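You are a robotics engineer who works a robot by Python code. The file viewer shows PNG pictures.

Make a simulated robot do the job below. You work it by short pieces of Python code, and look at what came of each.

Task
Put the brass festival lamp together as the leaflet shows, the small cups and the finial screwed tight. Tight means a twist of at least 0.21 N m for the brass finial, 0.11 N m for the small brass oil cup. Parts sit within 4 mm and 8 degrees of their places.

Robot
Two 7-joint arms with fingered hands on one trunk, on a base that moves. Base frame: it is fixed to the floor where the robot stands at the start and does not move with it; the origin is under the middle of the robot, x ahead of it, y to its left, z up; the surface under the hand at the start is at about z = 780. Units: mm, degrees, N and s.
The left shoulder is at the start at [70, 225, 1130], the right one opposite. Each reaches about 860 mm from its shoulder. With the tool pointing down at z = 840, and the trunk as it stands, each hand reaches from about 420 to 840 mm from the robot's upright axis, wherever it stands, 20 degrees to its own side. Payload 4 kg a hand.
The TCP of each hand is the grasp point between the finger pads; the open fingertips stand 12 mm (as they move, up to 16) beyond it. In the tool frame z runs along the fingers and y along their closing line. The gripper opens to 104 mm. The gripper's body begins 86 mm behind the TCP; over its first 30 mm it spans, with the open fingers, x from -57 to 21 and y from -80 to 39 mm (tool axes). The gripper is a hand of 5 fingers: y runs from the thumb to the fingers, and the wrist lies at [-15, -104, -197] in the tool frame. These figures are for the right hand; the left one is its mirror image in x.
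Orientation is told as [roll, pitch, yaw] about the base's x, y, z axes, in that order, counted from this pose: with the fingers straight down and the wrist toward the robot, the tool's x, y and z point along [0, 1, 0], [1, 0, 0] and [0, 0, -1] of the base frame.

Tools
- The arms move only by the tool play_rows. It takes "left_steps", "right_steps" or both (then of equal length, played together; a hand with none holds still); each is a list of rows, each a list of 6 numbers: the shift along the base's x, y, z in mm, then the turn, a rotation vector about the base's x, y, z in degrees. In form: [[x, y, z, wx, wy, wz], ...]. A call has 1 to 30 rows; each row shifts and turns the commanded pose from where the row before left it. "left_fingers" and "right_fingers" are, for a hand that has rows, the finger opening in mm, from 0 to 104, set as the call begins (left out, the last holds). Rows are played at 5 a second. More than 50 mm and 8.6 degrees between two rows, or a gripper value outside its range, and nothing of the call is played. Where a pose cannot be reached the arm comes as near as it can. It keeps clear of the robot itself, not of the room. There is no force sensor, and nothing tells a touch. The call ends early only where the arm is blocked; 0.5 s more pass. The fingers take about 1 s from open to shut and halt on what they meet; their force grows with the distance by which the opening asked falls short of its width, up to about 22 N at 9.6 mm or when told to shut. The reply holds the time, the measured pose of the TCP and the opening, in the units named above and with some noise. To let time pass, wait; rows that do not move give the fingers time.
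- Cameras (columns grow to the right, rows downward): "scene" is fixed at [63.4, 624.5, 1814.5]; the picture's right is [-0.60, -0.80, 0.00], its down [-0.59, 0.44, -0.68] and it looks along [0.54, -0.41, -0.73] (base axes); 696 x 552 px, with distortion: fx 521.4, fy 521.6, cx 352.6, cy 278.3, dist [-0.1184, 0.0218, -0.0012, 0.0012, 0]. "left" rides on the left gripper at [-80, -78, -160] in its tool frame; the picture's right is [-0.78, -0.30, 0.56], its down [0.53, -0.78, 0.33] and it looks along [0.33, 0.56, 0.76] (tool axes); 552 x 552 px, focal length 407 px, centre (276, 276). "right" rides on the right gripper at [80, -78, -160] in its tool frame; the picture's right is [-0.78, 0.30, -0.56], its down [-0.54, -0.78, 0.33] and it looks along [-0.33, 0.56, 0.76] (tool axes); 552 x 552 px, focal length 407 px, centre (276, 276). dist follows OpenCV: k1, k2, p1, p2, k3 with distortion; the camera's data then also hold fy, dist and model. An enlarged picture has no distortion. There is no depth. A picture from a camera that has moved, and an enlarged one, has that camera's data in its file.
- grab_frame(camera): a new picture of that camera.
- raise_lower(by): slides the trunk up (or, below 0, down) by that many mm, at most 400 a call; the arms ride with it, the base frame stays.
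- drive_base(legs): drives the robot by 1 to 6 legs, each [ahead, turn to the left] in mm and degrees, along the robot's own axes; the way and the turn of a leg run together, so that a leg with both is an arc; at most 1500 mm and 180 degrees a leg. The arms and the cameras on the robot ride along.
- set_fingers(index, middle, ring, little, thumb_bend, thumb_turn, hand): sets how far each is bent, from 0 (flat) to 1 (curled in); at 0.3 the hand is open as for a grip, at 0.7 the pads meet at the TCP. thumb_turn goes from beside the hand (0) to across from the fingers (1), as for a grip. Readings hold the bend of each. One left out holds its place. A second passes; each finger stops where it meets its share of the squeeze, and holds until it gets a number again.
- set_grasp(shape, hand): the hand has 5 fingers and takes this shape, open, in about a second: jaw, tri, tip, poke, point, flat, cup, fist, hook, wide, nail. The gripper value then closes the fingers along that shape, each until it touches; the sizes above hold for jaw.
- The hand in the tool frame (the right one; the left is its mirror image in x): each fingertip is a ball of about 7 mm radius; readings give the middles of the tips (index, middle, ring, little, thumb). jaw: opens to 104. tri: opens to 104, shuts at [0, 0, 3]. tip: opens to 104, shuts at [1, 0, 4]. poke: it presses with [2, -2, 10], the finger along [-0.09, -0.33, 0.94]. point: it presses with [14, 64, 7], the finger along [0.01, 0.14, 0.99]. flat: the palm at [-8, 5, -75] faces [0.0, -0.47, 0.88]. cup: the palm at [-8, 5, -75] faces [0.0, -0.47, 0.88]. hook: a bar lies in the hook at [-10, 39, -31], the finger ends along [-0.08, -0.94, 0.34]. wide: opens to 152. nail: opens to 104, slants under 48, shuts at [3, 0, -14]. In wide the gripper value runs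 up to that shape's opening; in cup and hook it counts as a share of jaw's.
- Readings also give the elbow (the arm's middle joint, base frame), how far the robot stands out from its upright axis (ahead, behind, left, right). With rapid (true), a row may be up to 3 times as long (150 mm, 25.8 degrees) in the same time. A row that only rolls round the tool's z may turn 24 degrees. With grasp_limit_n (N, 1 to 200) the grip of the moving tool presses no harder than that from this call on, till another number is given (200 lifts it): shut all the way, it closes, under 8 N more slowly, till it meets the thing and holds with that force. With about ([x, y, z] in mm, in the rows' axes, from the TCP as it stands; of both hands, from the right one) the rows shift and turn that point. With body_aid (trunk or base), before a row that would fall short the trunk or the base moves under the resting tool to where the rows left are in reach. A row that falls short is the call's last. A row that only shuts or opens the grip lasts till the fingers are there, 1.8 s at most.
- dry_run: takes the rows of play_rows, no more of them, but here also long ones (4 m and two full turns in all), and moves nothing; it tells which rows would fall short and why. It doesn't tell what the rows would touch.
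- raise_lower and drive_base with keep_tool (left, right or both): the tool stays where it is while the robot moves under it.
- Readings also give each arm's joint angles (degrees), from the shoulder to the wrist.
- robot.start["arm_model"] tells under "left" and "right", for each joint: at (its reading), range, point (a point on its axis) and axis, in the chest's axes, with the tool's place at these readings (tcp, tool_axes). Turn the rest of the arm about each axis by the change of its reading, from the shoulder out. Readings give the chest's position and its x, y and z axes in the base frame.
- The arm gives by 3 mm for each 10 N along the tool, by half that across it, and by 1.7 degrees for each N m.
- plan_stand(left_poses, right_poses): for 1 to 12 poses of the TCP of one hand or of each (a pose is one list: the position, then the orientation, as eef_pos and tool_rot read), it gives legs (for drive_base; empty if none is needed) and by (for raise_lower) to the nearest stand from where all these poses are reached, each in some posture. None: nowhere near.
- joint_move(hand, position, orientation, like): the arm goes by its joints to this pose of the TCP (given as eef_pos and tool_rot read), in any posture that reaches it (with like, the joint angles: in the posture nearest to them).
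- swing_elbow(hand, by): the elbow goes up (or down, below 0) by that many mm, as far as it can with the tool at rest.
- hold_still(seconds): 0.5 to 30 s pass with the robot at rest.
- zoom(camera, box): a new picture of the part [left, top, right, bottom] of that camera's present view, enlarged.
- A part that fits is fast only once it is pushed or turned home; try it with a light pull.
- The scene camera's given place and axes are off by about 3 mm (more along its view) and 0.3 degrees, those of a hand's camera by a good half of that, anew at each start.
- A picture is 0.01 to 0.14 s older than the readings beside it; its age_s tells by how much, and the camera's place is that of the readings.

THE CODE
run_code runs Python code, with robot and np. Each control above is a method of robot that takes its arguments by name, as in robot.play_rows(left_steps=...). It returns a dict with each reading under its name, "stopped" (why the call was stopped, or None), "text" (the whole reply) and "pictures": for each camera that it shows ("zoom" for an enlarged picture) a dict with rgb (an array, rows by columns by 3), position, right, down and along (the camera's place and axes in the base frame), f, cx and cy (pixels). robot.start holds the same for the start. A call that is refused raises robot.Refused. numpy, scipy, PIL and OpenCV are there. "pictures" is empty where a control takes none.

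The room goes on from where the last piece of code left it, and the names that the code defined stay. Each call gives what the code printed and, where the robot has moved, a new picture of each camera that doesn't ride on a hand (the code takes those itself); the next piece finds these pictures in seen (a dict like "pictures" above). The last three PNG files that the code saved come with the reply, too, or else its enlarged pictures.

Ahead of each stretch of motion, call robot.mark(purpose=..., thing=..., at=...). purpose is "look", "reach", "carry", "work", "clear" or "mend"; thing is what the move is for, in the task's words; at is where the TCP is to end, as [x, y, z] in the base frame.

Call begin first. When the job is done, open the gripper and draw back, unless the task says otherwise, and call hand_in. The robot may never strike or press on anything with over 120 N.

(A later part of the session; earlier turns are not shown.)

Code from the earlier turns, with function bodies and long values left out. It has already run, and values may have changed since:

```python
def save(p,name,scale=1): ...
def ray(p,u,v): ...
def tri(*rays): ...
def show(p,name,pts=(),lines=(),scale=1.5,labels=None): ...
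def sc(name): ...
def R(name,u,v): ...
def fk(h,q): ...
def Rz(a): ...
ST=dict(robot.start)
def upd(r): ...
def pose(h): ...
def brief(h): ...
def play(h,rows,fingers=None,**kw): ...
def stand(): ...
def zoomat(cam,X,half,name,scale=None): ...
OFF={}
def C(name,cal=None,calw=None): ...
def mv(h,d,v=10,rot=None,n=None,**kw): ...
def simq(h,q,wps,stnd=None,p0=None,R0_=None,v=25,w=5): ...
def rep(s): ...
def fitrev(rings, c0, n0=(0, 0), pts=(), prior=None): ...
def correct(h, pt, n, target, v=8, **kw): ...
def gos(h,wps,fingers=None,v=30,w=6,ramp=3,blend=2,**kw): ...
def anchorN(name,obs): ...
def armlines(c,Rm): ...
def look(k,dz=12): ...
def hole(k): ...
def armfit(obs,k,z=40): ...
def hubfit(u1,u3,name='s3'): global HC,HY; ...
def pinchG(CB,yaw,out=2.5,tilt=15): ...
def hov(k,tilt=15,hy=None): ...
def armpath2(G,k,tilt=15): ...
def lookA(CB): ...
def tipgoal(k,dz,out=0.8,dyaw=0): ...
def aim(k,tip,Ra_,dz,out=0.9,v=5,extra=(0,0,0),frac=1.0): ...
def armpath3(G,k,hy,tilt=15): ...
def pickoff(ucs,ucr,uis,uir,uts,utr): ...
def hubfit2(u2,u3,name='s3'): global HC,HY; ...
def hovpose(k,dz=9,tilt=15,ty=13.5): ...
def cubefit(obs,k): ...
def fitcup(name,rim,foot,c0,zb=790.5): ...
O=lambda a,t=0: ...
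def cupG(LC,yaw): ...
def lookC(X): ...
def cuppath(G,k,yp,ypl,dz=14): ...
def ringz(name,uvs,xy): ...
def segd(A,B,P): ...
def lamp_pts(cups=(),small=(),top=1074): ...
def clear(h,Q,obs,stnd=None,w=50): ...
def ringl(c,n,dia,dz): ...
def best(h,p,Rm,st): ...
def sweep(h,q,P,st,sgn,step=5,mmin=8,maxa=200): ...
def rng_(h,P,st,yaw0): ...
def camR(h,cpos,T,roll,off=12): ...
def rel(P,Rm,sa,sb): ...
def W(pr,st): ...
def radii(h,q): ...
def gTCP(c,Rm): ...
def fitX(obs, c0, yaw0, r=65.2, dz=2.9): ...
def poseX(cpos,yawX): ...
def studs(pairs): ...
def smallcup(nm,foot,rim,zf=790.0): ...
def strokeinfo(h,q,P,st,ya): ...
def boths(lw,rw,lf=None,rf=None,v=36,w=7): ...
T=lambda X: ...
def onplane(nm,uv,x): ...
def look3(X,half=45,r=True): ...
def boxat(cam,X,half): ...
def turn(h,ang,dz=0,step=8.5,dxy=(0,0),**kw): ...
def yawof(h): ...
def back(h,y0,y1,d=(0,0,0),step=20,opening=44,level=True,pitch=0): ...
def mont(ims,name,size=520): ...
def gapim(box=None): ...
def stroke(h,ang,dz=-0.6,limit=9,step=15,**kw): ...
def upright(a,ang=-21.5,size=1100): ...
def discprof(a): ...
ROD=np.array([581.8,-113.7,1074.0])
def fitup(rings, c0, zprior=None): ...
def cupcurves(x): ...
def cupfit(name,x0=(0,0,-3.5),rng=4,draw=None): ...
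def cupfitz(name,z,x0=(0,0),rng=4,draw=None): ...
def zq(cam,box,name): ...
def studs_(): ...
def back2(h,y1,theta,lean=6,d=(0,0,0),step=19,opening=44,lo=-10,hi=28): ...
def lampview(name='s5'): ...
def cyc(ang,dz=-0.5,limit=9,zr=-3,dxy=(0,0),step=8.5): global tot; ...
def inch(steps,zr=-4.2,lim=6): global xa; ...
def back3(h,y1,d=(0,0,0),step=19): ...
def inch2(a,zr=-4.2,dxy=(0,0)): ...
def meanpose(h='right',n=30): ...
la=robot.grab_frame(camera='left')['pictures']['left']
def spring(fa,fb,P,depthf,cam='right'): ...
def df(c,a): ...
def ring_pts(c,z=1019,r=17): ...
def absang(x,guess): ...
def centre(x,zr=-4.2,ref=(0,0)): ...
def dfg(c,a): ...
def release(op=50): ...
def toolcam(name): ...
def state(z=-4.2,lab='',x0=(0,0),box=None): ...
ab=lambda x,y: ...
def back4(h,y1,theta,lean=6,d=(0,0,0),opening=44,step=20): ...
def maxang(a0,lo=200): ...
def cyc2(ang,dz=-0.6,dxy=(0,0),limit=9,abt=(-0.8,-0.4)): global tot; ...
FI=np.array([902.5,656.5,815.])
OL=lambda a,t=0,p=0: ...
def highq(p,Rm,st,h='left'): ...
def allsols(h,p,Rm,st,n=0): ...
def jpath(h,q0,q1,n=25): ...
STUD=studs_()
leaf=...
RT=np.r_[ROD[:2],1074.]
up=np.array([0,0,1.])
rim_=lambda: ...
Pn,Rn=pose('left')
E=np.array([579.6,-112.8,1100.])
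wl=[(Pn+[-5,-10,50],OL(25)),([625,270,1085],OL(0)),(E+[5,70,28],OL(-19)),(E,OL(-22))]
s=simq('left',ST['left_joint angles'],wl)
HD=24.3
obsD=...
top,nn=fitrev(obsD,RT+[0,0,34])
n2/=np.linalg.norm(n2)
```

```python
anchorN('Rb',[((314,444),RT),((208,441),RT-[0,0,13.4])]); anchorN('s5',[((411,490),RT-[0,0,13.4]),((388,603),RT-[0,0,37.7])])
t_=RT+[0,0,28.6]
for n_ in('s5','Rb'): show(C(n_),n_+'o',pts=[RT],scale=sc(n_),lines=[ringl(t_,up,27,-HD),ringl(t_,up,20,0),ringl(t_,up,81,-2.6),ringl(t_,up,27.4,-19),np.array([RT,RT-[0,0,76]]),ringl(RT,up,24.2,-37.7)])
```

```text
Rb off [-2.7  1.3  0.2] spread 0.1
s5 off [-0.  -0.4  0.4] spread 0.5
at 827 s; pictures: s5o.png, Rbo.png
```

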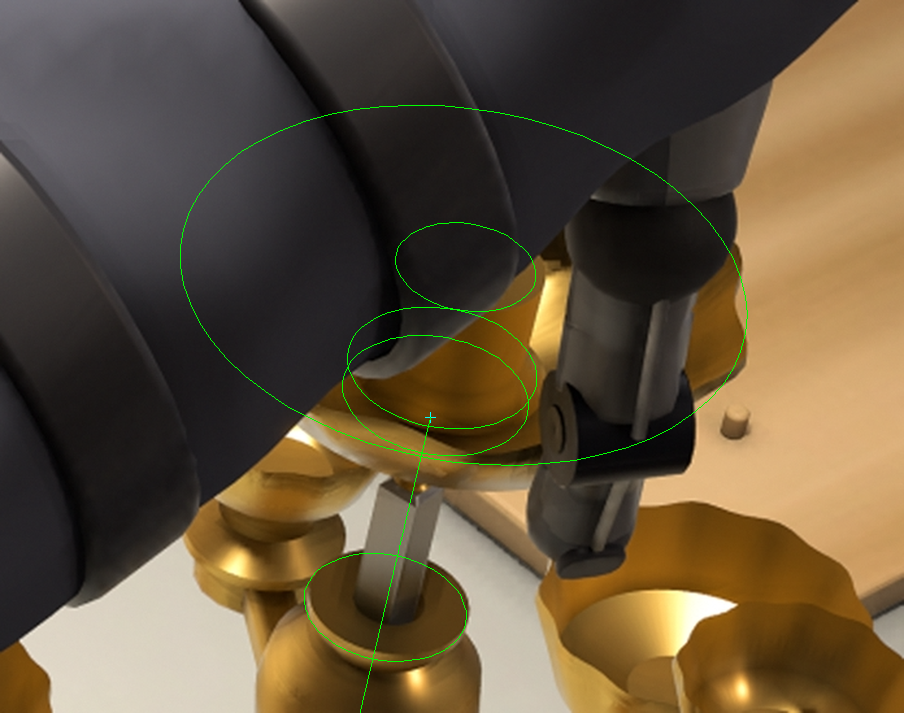

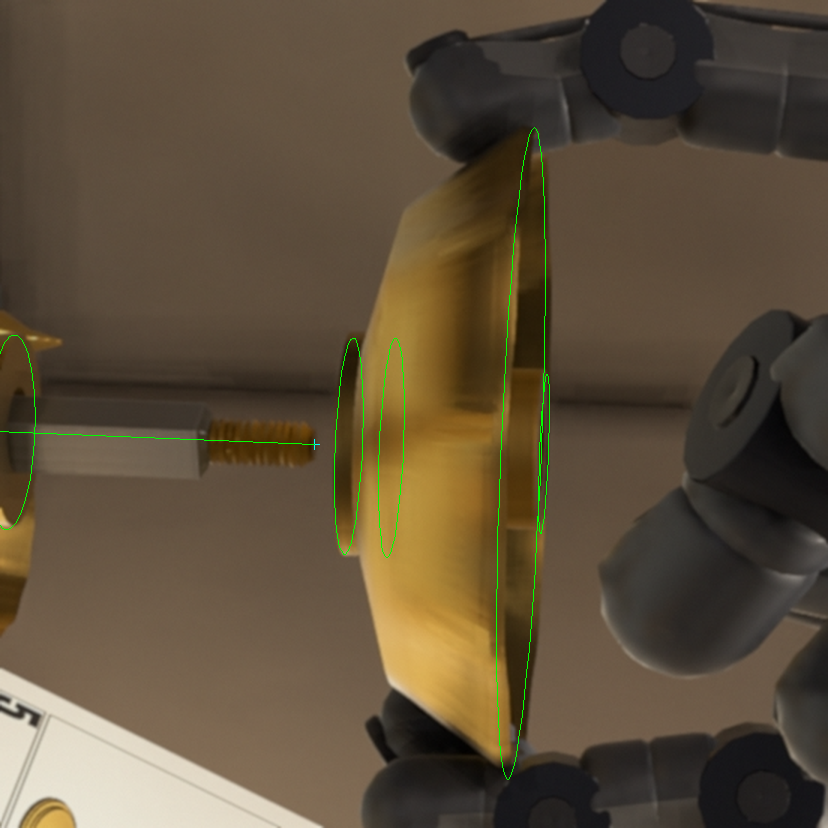

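```python
play('left',[[0.5,0.6,-1,0,0,0],[0.3,0.4,-2.5,0,0,0],[0,0,-4,0,0,0],[0,0,-4,0,0,0],[0,0,-2.5,0,0,0]]); brief('left')
look3(np.r_[ROD[:2],1085],52)
anchorN('Rb',[((208,441),RT-[0,0,13.4])]) if False else None
OFF['Rb']=np.array([-2.7,1.3,0.2]); anchorN('s5',[((388,603),RT-[0,0,37.7])])
t_=RT+[0,0,14.6]
for n_ in('s5','Rb'): show(C(n_),n_+'o',pts=[RT,RT-[0,0,13.4]],scale=sc(n_),lines=[ringl(t_,up,27,-HD),ringl(t_,up,20,0),ringl(t_,up,81,-2.6),ringl(t_,up,27.4,-19),np.array([RT,RT-[0,0,76]]),ringl(RT,up,24.2,-37.7)])
```

```text
left t 827.9 [580.0, -111.6, 1079.6] [-5.2, 1.2, -22.1] w 72.0 q [102.2, 29.6, -66.9, 115.4, 80.4, -94.1, 68.5] el [511.9, 246.1, 1158.5]
s5 off [-0.1  0.1 -0.1] spread 0.0
at 828 s; pictures: scene, Rb.png, s5o.png, Rbo.png
```

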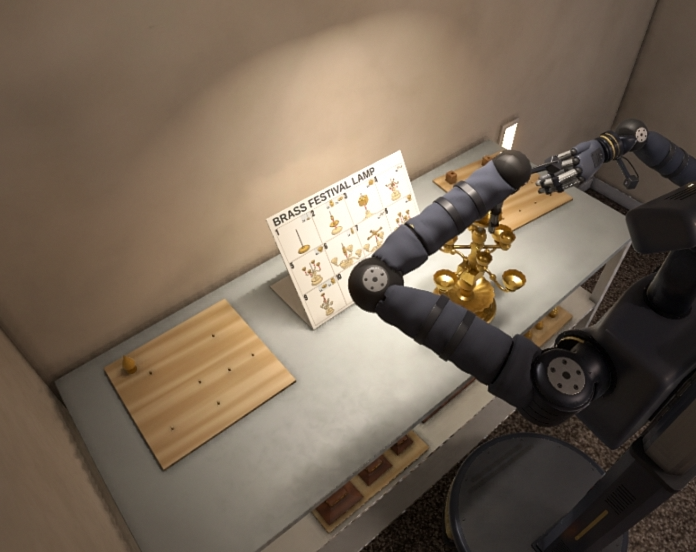

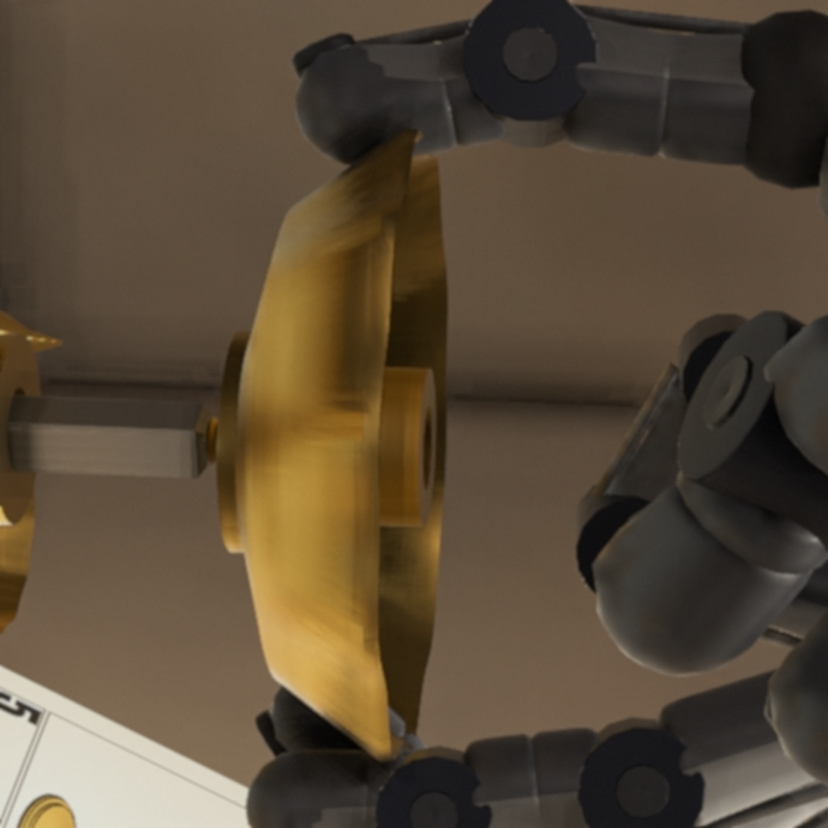

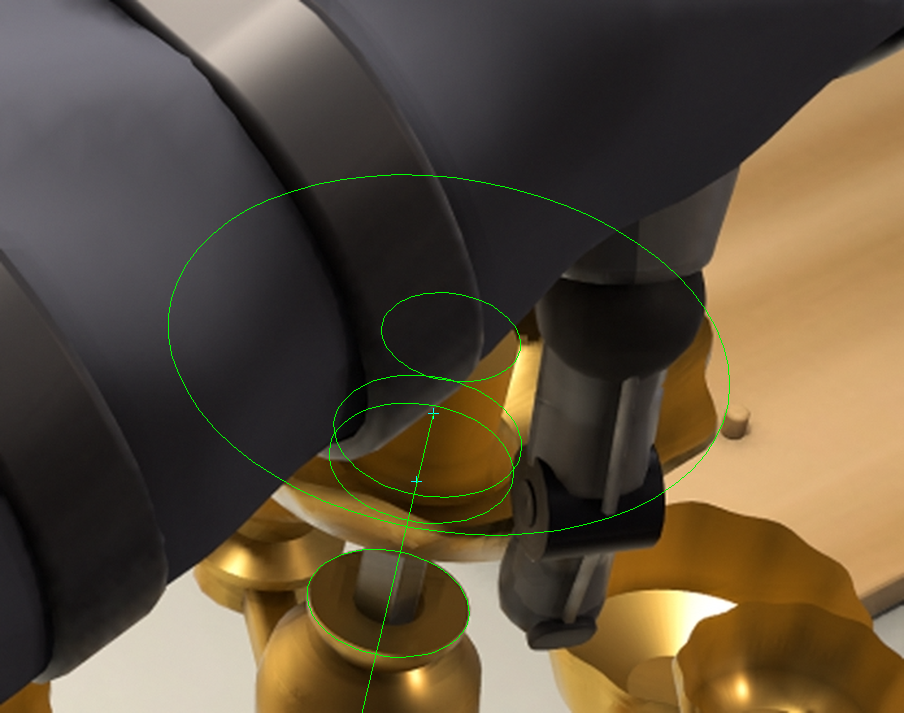

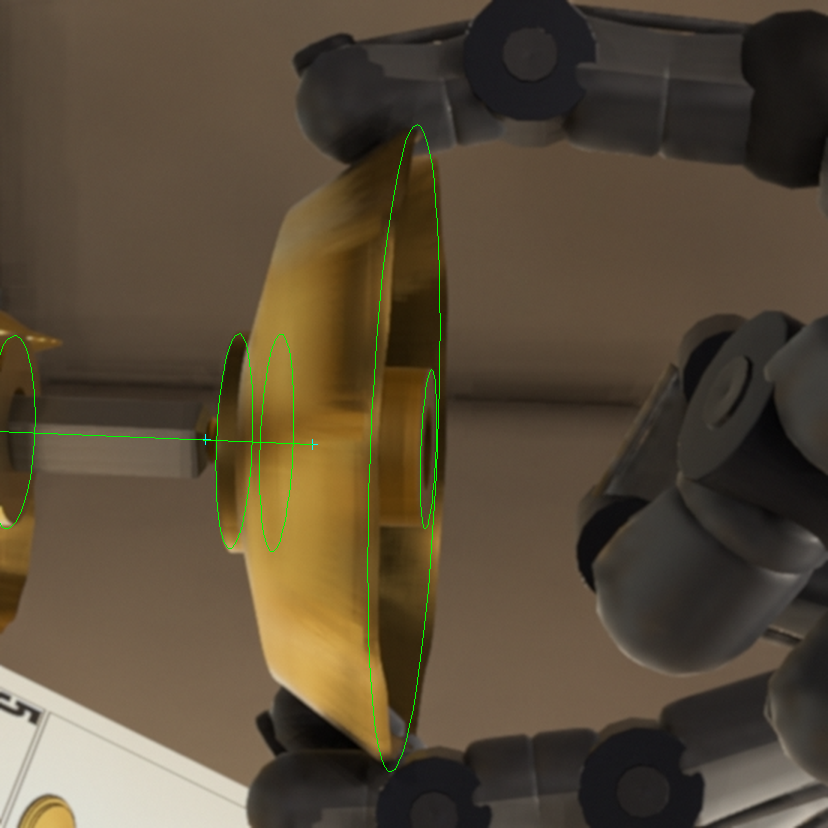

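```python
BQ=boxat('right',np.r_[ROD[:2],1060],52); a=rim_()
mv('left',[0,0,-12],v=3); b=rim_(); mont([a,b],'m',760)
```

```text
left t 829.3 [580.8, -110.7, 1066.7] [-5.2, 1.2, -22.1] w 71.9 q [100.8, 30.3, -67.6, 116.9, 79.0, -93.3, 69.1] el [511.7, 247.7, 1151.0]
at 829 s; pictures: scene, m.png
```

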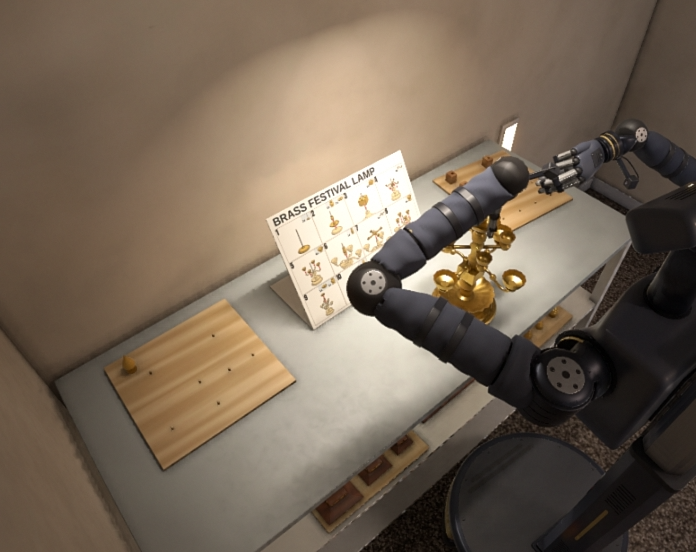

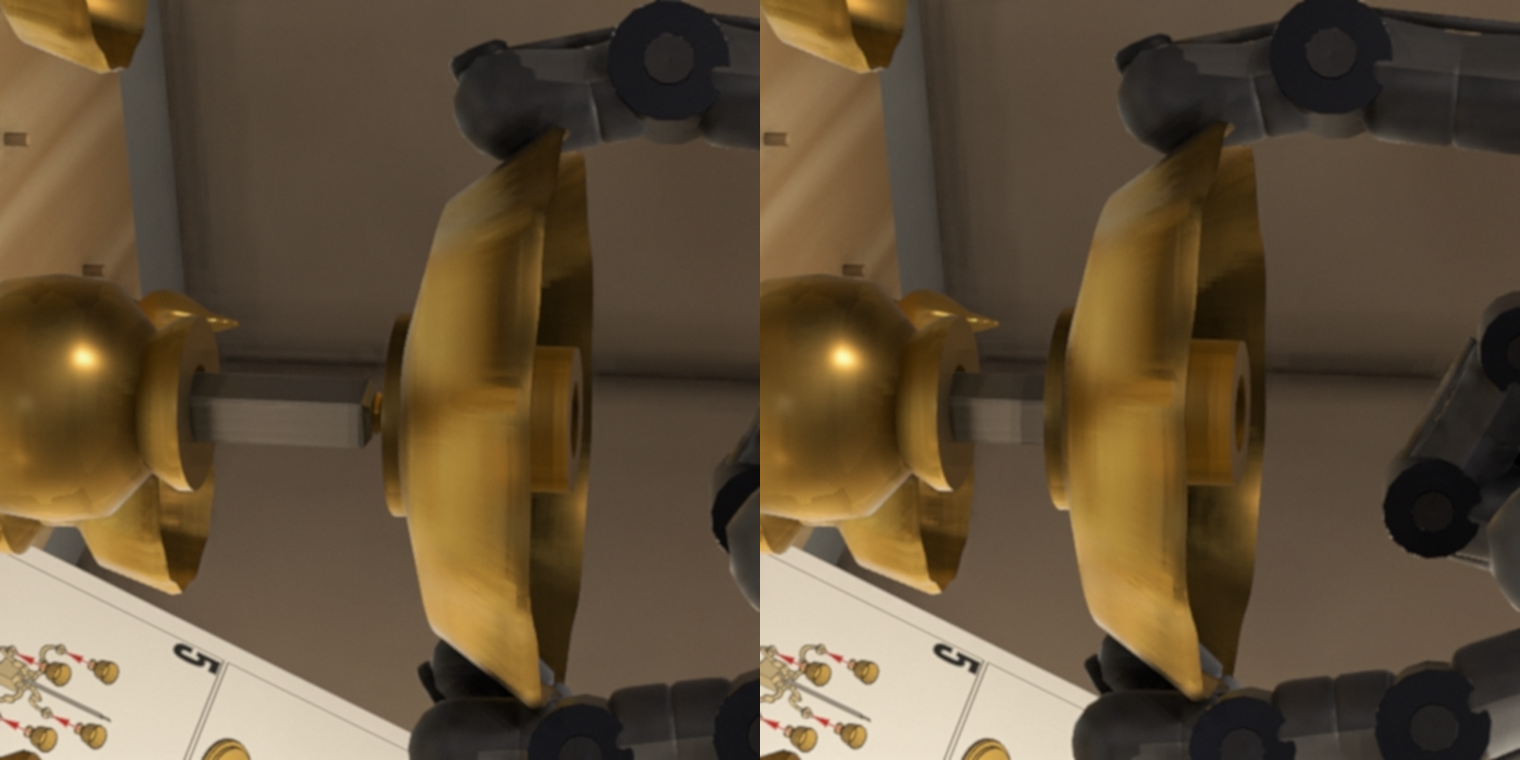

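```python
mv('left',[0,0,-15.5],v=4); c=rim_(); mont([b,c],'m',760)
```

```text
left t 830.6 [582.0, -110.4, 1050.8] [-5.2, 1.1, -22.1] w 71.8 q [99.2, 30.7, -68.6, 118.3, 77.2, -92.4, 69.8] el [513.2, 246.4, 1141.9]
at 831 s; pictures: scene, m.png
```

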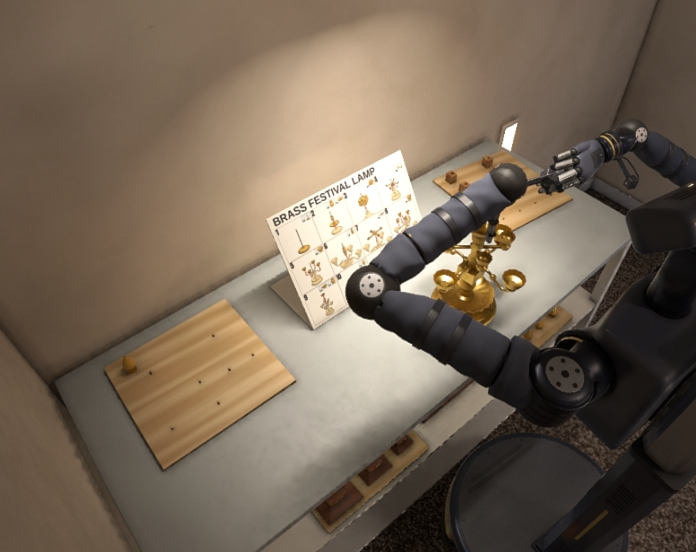

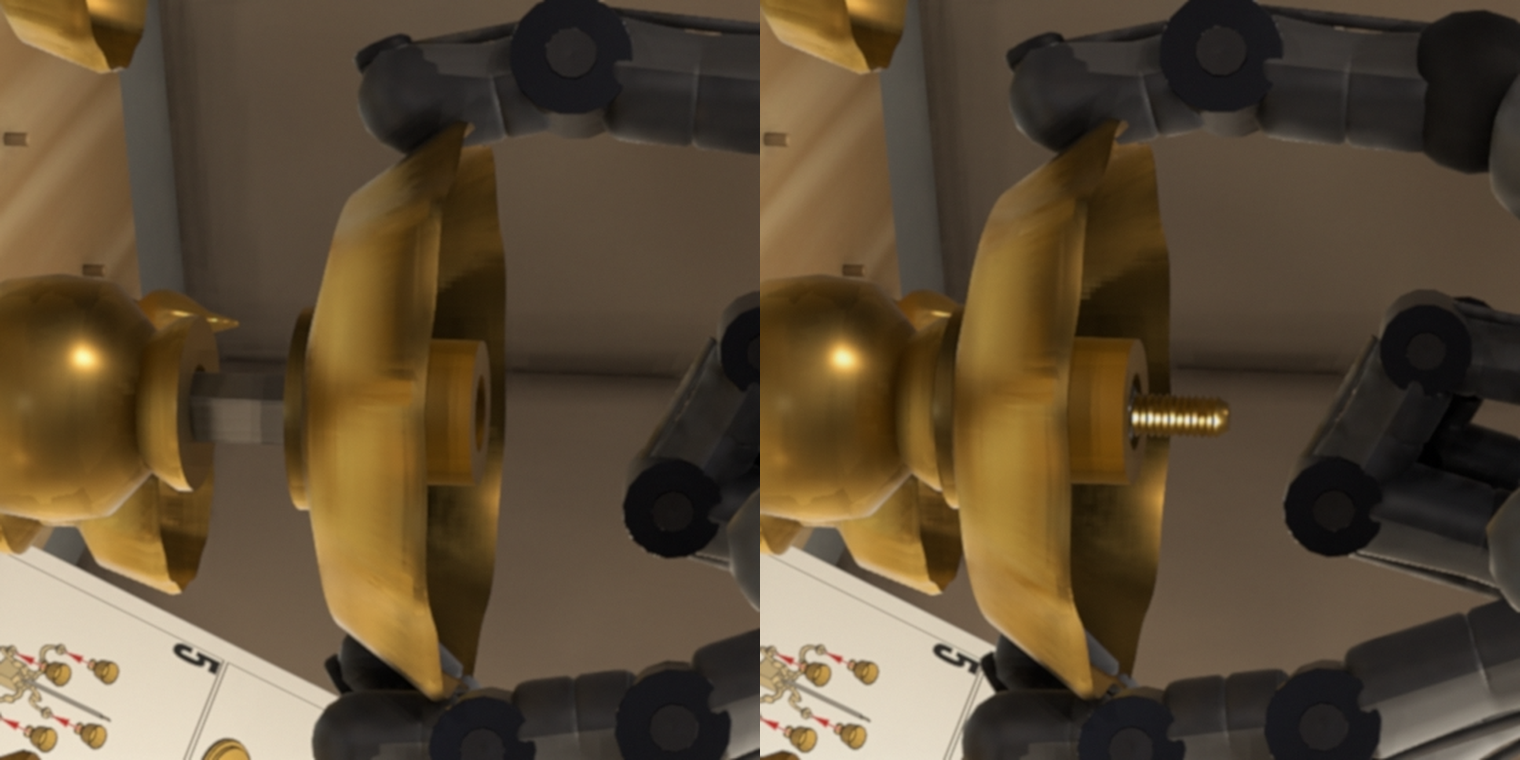

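```python
Pn,Rn=pose('left')
robot.mark(purpose='clear',thing='top dish',at=[float(x) for x in Pn+[0,15,70]])
play('left',[[0]*6],fingers=97); d_=rim_()
gos('left',[(Pn+[1,0,30],Rn),(Pn+[5,15,72],OL(-22))],v=18,ramp=2,blend=1)
mont([d_,rim_()],'m',760)
for uv in [(530,405),(551,420),(500,380)]:
    o,d=ray(la,*uv); print(uv,(o+d*(0-o[2])/d[2]).round())
print(ST['stands out'],stand())
```

```text
left t 834.5 [583.8, -98.0, 1122.6] [-0.3, -0.1, -22.1] w 96.8 q [108.4, 28.6, -65.9, 111.2, 83.2, -98.8, 63.8] el [505.9, 237.2, 1191.9]
(530, 405) [   47. -1567.     0.]
(551, 420) [   39. -1413.     0.]
(500, 380) [   46. -1878.     0.]
[529.0, 270.0, 439.0, 609.0] (np.float64(129.9), np.float64(-101.6), np.float64(-3.8761991360029278), np.float64(1087.9))
at 835 s; pictures: scene, m.png
```

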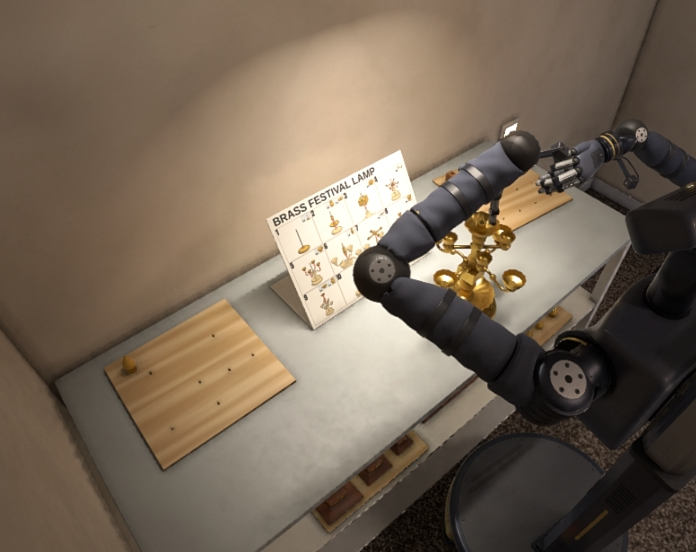

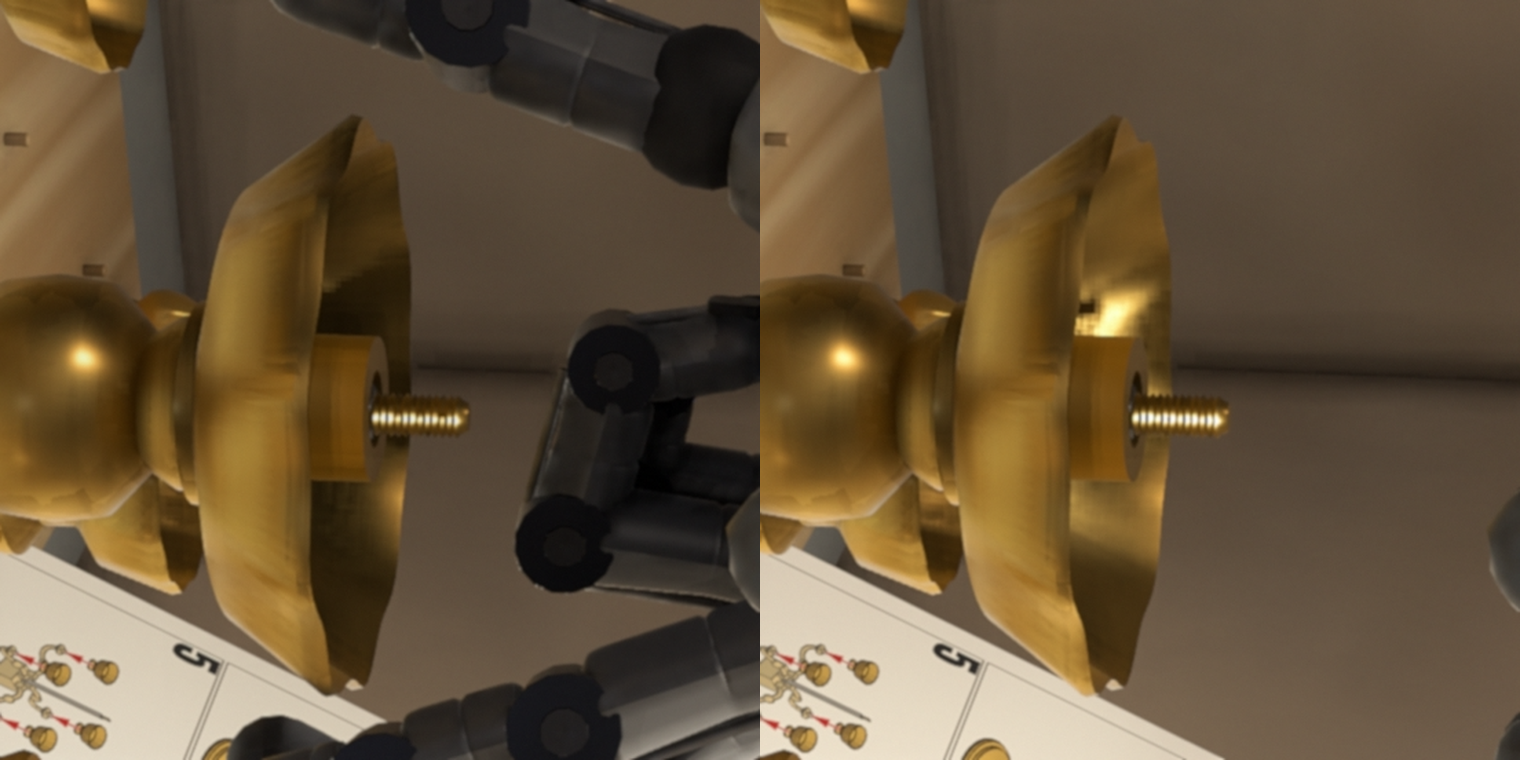

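```python
obs=lamp_pts(cups=(0,1,2,3),small=sum([ring_pts(STUD[k]) for k in range(4)],[])+ring_pts(ROD,1057,39)); allo=np.r_[obs,leaf]
x0,y0_,h0=ST['robot x, y, heading']; print(x0,y0_,h0); M2=(113,145,-30); zc=1088+55
az=np.degrees(np.arctan2(M2[1]-y0_,M2[0]-x0))-180
path=[(x0,y0_,a,zc) for a in np.linspace(h0,az,18)]+[(x0+(M2[0]-x0)*f,y0_+(M2[1]-y0_)*f,az,zc) for f in np.linspace(0,1,10)]+[(M2[0],M2[1],a,zc) for a in np.linspace(az,-30,14)]
for h in('left','right'):
    q=ST[h+'_joint angles']; cl=[min(clear(h,[q],allo,stnd=s_,w=97 if h=='left' else 44).items(),key=lambda kv:kv[1][0]) for s_ in path]
    i=int(np.argmin([c_[1][0] for c_ in cl])); print(h,cl[i],np.round(path[i]))
st2=(113,145,-30,zc); Rb=Rz(-30); o=np.array([113,145,zc])
for h in('left','right'):
    pp,RR,Pj,A=fk(h,np.array(ST[h+'_joint angles'])); print(h,(Rb@pp+o).round(),(Rb@Pj[3]+o).round())
pp,RR,Pj,A=fk('right',np.array(ST['right_joint angles'])); print('cam',(Rb@(pp+RR@[80,-78,-160])+o).round())
```

```text
133.2 -104.5 -3.7
left ('upper', (82, 0)) [ 133. -104.  -52. 1143.]
right ('index', (143, 0)) [ 133. -104.   -4. 1143.]
left [ 523.  -49. 1178.] [ 600.  287. 1245.]
right [ 421. -185. 1177.] [  12. -411. 1118.]
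cam [ 250. -278. 1175.]
at 835 s; pictures: none, as the robot has not moved
```

```python
robot.mark(purpose='reach',thing='brass finial',at=[float(x) for x in FI])
upd(robot.raise_lower(by=55,keep_tool='right')); brief('left'); brief('right'); print(stand())
t0=ST['t']; r=upd(robot.drive_base(legs=[[0,float(az-h0)]])); print(ST['t']-t0,ST['robot x, y, heading'],stand(),r['text'][:200])
```

```text
left t 836.0 [585.1, -97.2, 1176.6] [-0.4, -0.1, -22.1] w 96.8 q [108.7, 28.7, -66.5, 111.2, 83.4, -98.3, 63.9] el [506.3, 239.1, 1245.1]
right t 836.0 [551.4, -263.4, 1119.2] [-56.8, -16.2, 120.3] w 42.6 q [62.0, 73.9, -45.4, 125.1, 139.4, -45.6, -100.3] el [262.5, -653.2, 1107.0]
(np.float64(129.9), np.float64(-102.7), np.float64(-3.8761991360029278), np.float64(1144.0))
STOPPED stopped in leg 1: the robot was blocked (the scanner: something stands in the base's way); the commanded pose is now the measured one
7.7999999999999545 [131.1, -104.6, -77.7] (np.float64(129.8), np.float64(-103.6), np.float64(-77.80679666331567), np.float64(1142.4)) t: 843.8
left_eef_pos: [260.7, -538.1, 1178.1]
left_tool_rot: [-0.4, -0.1, -96.0]
left_width: 96.8
left_shape: tri
left_bend: [0.33, 0.33, 0.95, 0.96, 0.33, 0.98]
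left_fingertips: [[-8.9, 54.4, 3.8],
at 844 s; pictures: scene
```

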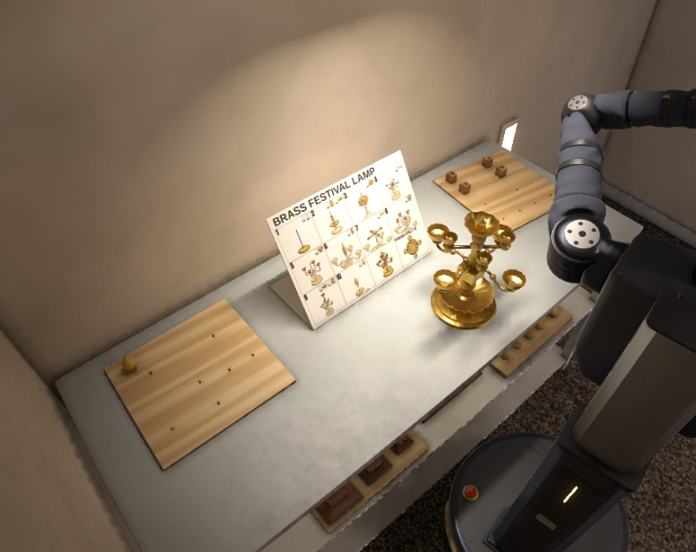

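```python
t0=ST['t']; r=upd(robot.drive_base(legs=[[-252,-13]])); print(ST['t']-t0,ST['robot x, y, heading'],stand())
if not r['stopped']:
    t0=ST['t']; r=upd(robot.drive_base(legs=[[0,float(-30-ST['robot x, y, heading'][2])]])); print(ST['t']-t0,ST['robot x, y, heading'],stand())
brief('left'); brief('right')
look3(np.r_[ROD[:2],1060],60)
```

```text
2.400000000000091 [104.4, 148.2, -91.0] (np.float64(105.3), np.float64(145.9), np.float64(-90.97403182102067), np.float64(1143.1))
3.199999999999932 [103.2, 146.6, -30.5] (np.float64(105.0), np.float64(146.0), np.float64(-30.55792599353368), np.float64(1143.1))
left t 849.4 [513.9, -51.2, 1176.8] [-0.2, -0.1, -48.7] w 96.8 q [108.6, 28.8, -66.4, 111.3, 83.4, -98.4, 63.9] el [594.3, 286.2, 1244.8]
right t 849.4 [409.3, -186.2, 1121.1] [-56.9, -16.3, 93.7] w 42.6 q [62.0, 73.9, -45.2, 125.1, 139.3, -45.6, -100.1] el [-21.8, -404.1, 1105.4]
at 849 s; pictures: scene, s5.png, Lb.png, Rb.png
```

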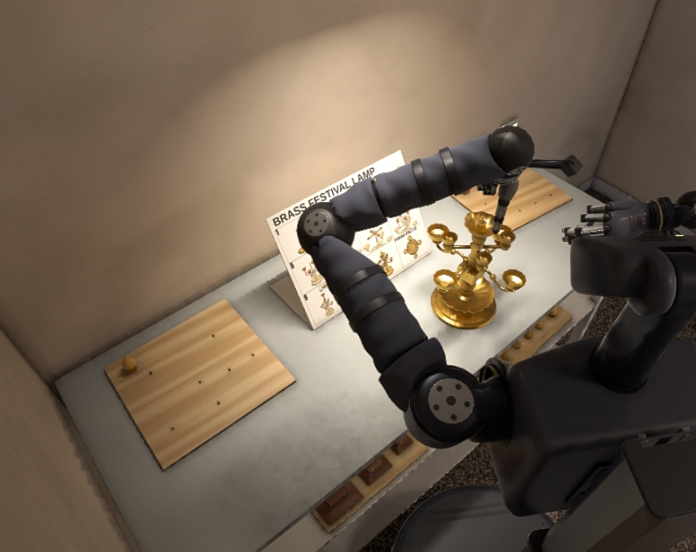

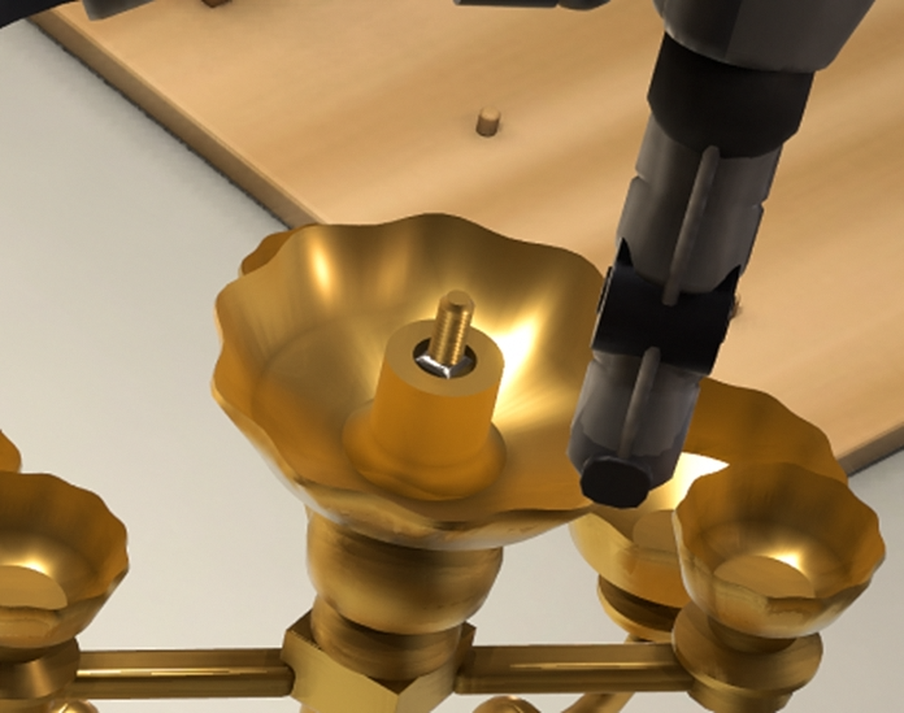

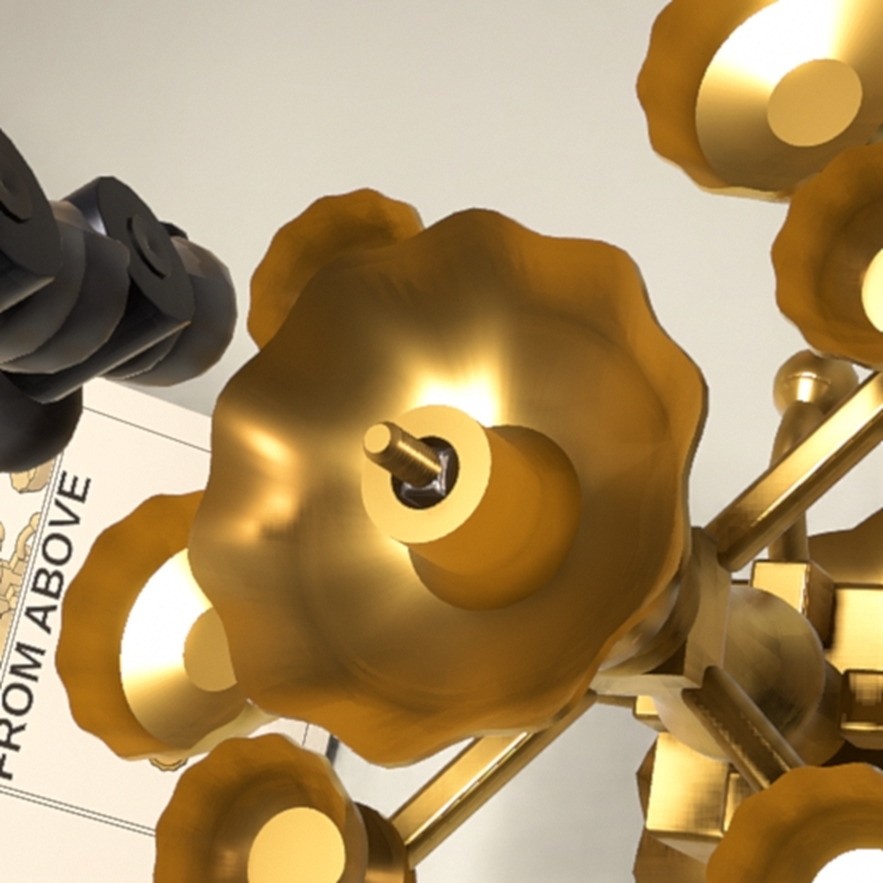

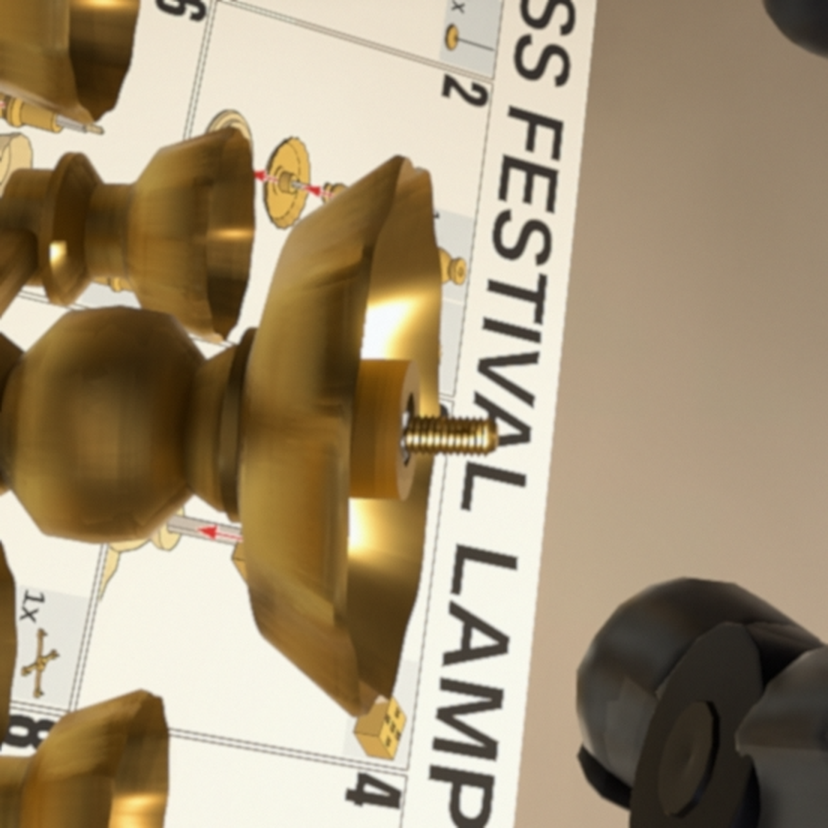

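```python
zoomat('scene',FI,45,'s4',1.3); zoomat('scene',RT,45,'s5',1.3); zoomat('right',RT-[0,0,8],30,'Rb',1.5)
```

```text
at 849 s; pictures: s4.png, s5.png, Rb.png
```

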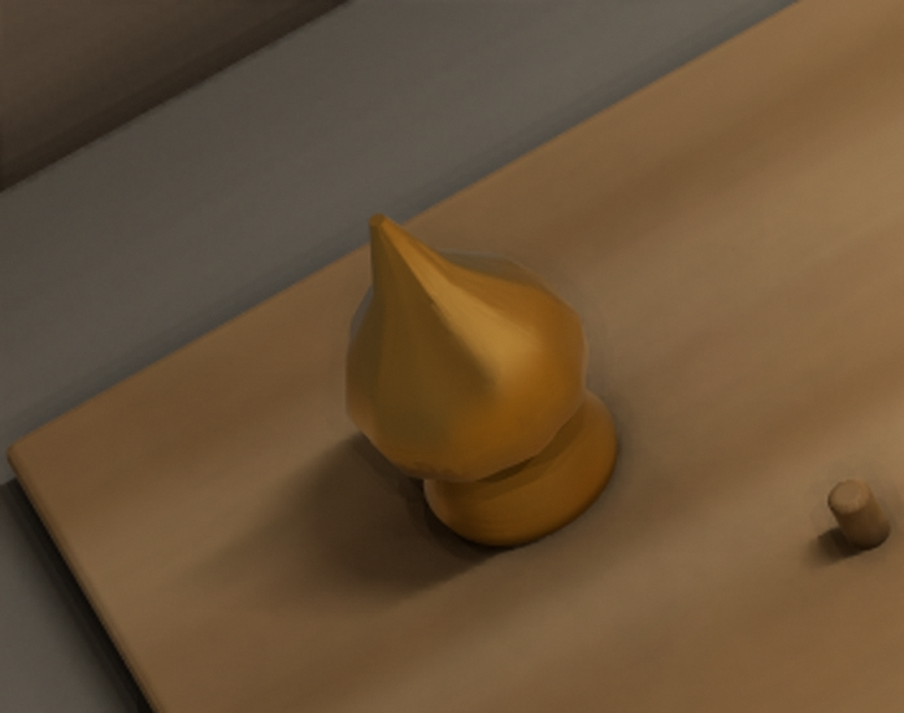

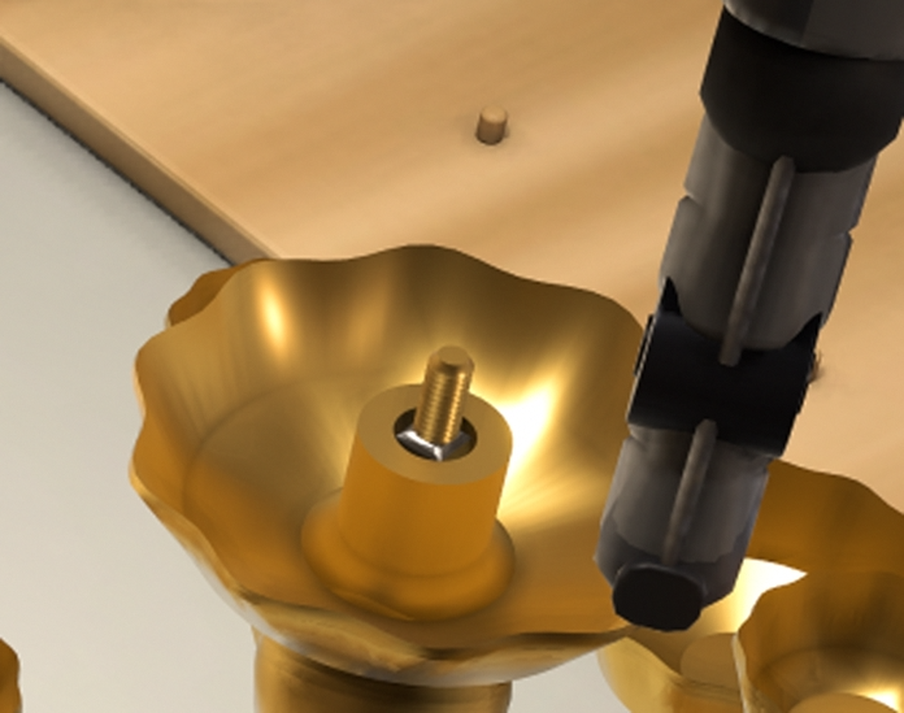

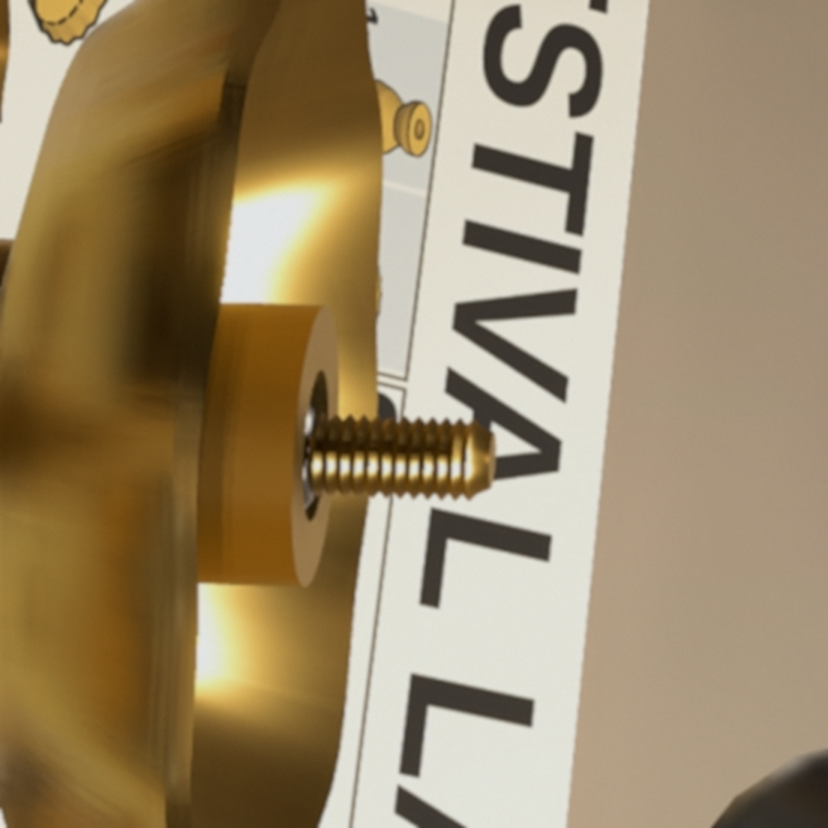

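```python
for n_ in('s5','Lb','Rb'): OFF.pop(n_,None)
print(tri(R('s5',452,355),R('Rb',490,458)))
print(tri(R('s5',435,432),R('Rb',313,446)))
c=C('s4'); 
for nm,uv in dict(tip=(378,217),bl=(350,400),br=(577,310),fl=(428,497),fr=(612,415)).items():
    o,d=R('s4',*uv); t=(FI-o)@d; print(nm,(o+d*t).round(1))
o,d=R('s4',378,217)
for z in (840,845,850): print(z,(o+d*(z-o[2])/d[2]).round(1))
o,d=R('s4',521,467)
for z in (790,792,794): print('foot',z,(o+d*(z-o[2])/d[2]).round(1))
print(stand()); print(obs.shape,allo.shape,leaf.shape, leaf.min(0),leaf.max(0))
q0=ST['left_joint angles']; p0,R0=pose('left')
for yw in (10,20,30,40):
    wps=[((640,250,1150),OL(-10)),((850,590,960),OL(yw)),((902.5,656.5,880),OL(yw)),((902.5,656.5,817),OL(yw))]
    s=simq('left',q0,wps); print(yw,rep(s)); print(clear('left',s['Q'],allo))
```

```text
(array([ 583.37, -115.  , 1073.31]), [0.94, 0.94])
(array([ 583.02, -114.73, 1060.49]), [0.9, 0.9])
tip [918.6 655.2 828.9]
bl [903.3 668.9 816.2]
br [901.1 639.6 813.5]
fl [890.8 666.4 805.8]
fr [889.7 642.1 804.3]
840 [909.  654.9 840. ]
845 [904.6 654.7 845. ]
850 [900.3 654.6 850. ]
foot 790 [900.8 655.3 790. ]
foot 792 [899.1 655.2 792. ]
foot 794 [897.5 655.2 794. ]
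(np.float64(105.0), np.float64(146.0), np.float64(-30.55792599353368), np.float64(1143.1))
(131, 4) (461, 4) (330, 4) [ 745. -176.  781.    3.] [ 895.  249. 1040.    3.]
10 q [ 65.  72. -92.  20. 126. -39. -22.] margins [ 61.  45.  52.  18.  38.   7. 104.] err 0 minJ6 39 el_end [ 531.  512. 1091.] ymax 612 zmin 1091
{'mid': (103, 0), 'index': (104, 0), 'rest': (131, 0), 'thumb': (133, 0), 'index2': (136, 1)}
20 q [ 67.  75. -94.  29. 108. -35.   3.] margins [ 61.  45.  52.  18.  56.   7. 104.] err 0 minJ6 35 el_end [ 522.  525. 1101.] ymax 610 zmin 1101
{'mid': (103, 0), 'index': (104, 0), 'rest': (131, 0), 'thumb': (133, 0), 'index2': (136, 1)}
30 q [ 69.  75. -94.  33.  93. -37.  25.] margins [ 61.  47.  53.  18.  71.   7. 104.] err 0 minJ6 37 el_end [ 521.  526. 1104.] ymax 607 zmin 1104
{'mid': (103, 0), 'index': (104, 0), 'rest': (131, 0), 'thumb': (133, 0), 'index2': (136, 1)}
40 q [ 69.  74. -93.  34.  81. -42.  43.] margins [ 61.  48.  54.  18.  78.   7. 104.] err 0 minJ6 42 el_end [ 526.  521. 1102.] ymax 604 zmin 1102
{'mid': (103, 0), 'index': (104, 0), 'rest': (131, 0), 'thumb': (133, 0), 'index2': (136, 1)}
at 849 s; pictures: none, as the robot has not moved
```

```python
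p=robot.grab_frame(camera='scene')['pictures']['scene']; save(p,'sc.png',1.6)
p=robot.grab_frame(camera='left')['pictures']['left']; save(p,'lf.png',1.3)
p=robot.grab_frame(camera='right')['pictures']['right']; save(p,'rt.png',1.3)
```

```text
at 849 s; pictures: sc.png, lf.png, rt.png
```

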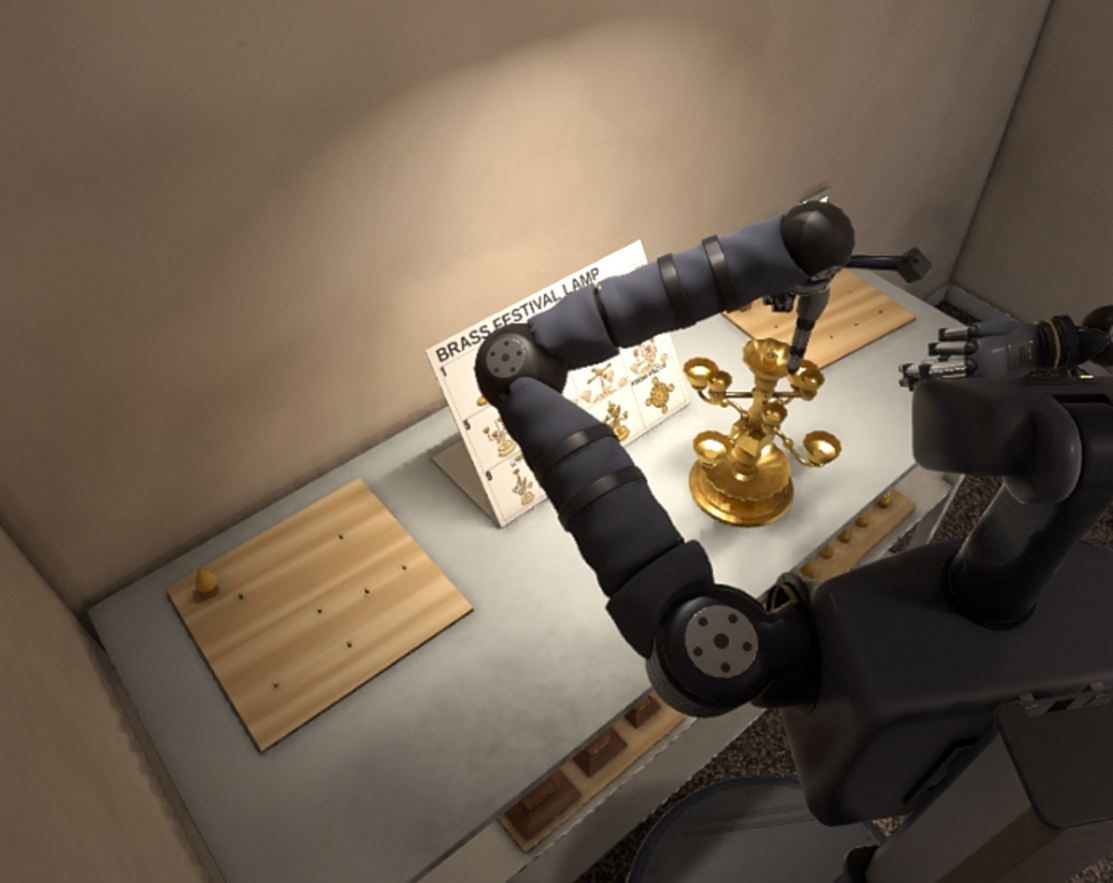

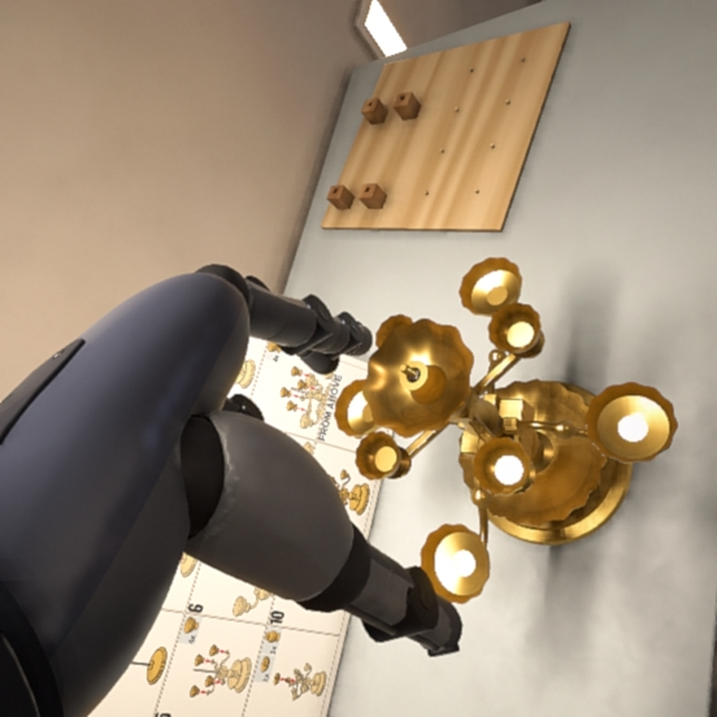

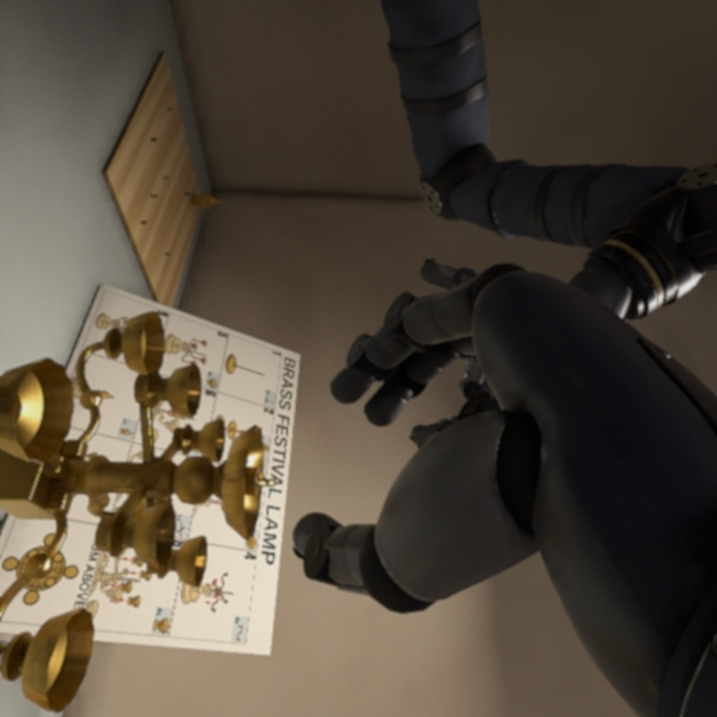

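```python
zoomat('right',FI+[0,0,3],50,'R4',1.6); zoomat('left',RT-[0,0,8],30,'Lb',1.5)
```

```text
at 849 s; pictures: R4.png, Lb.png
```

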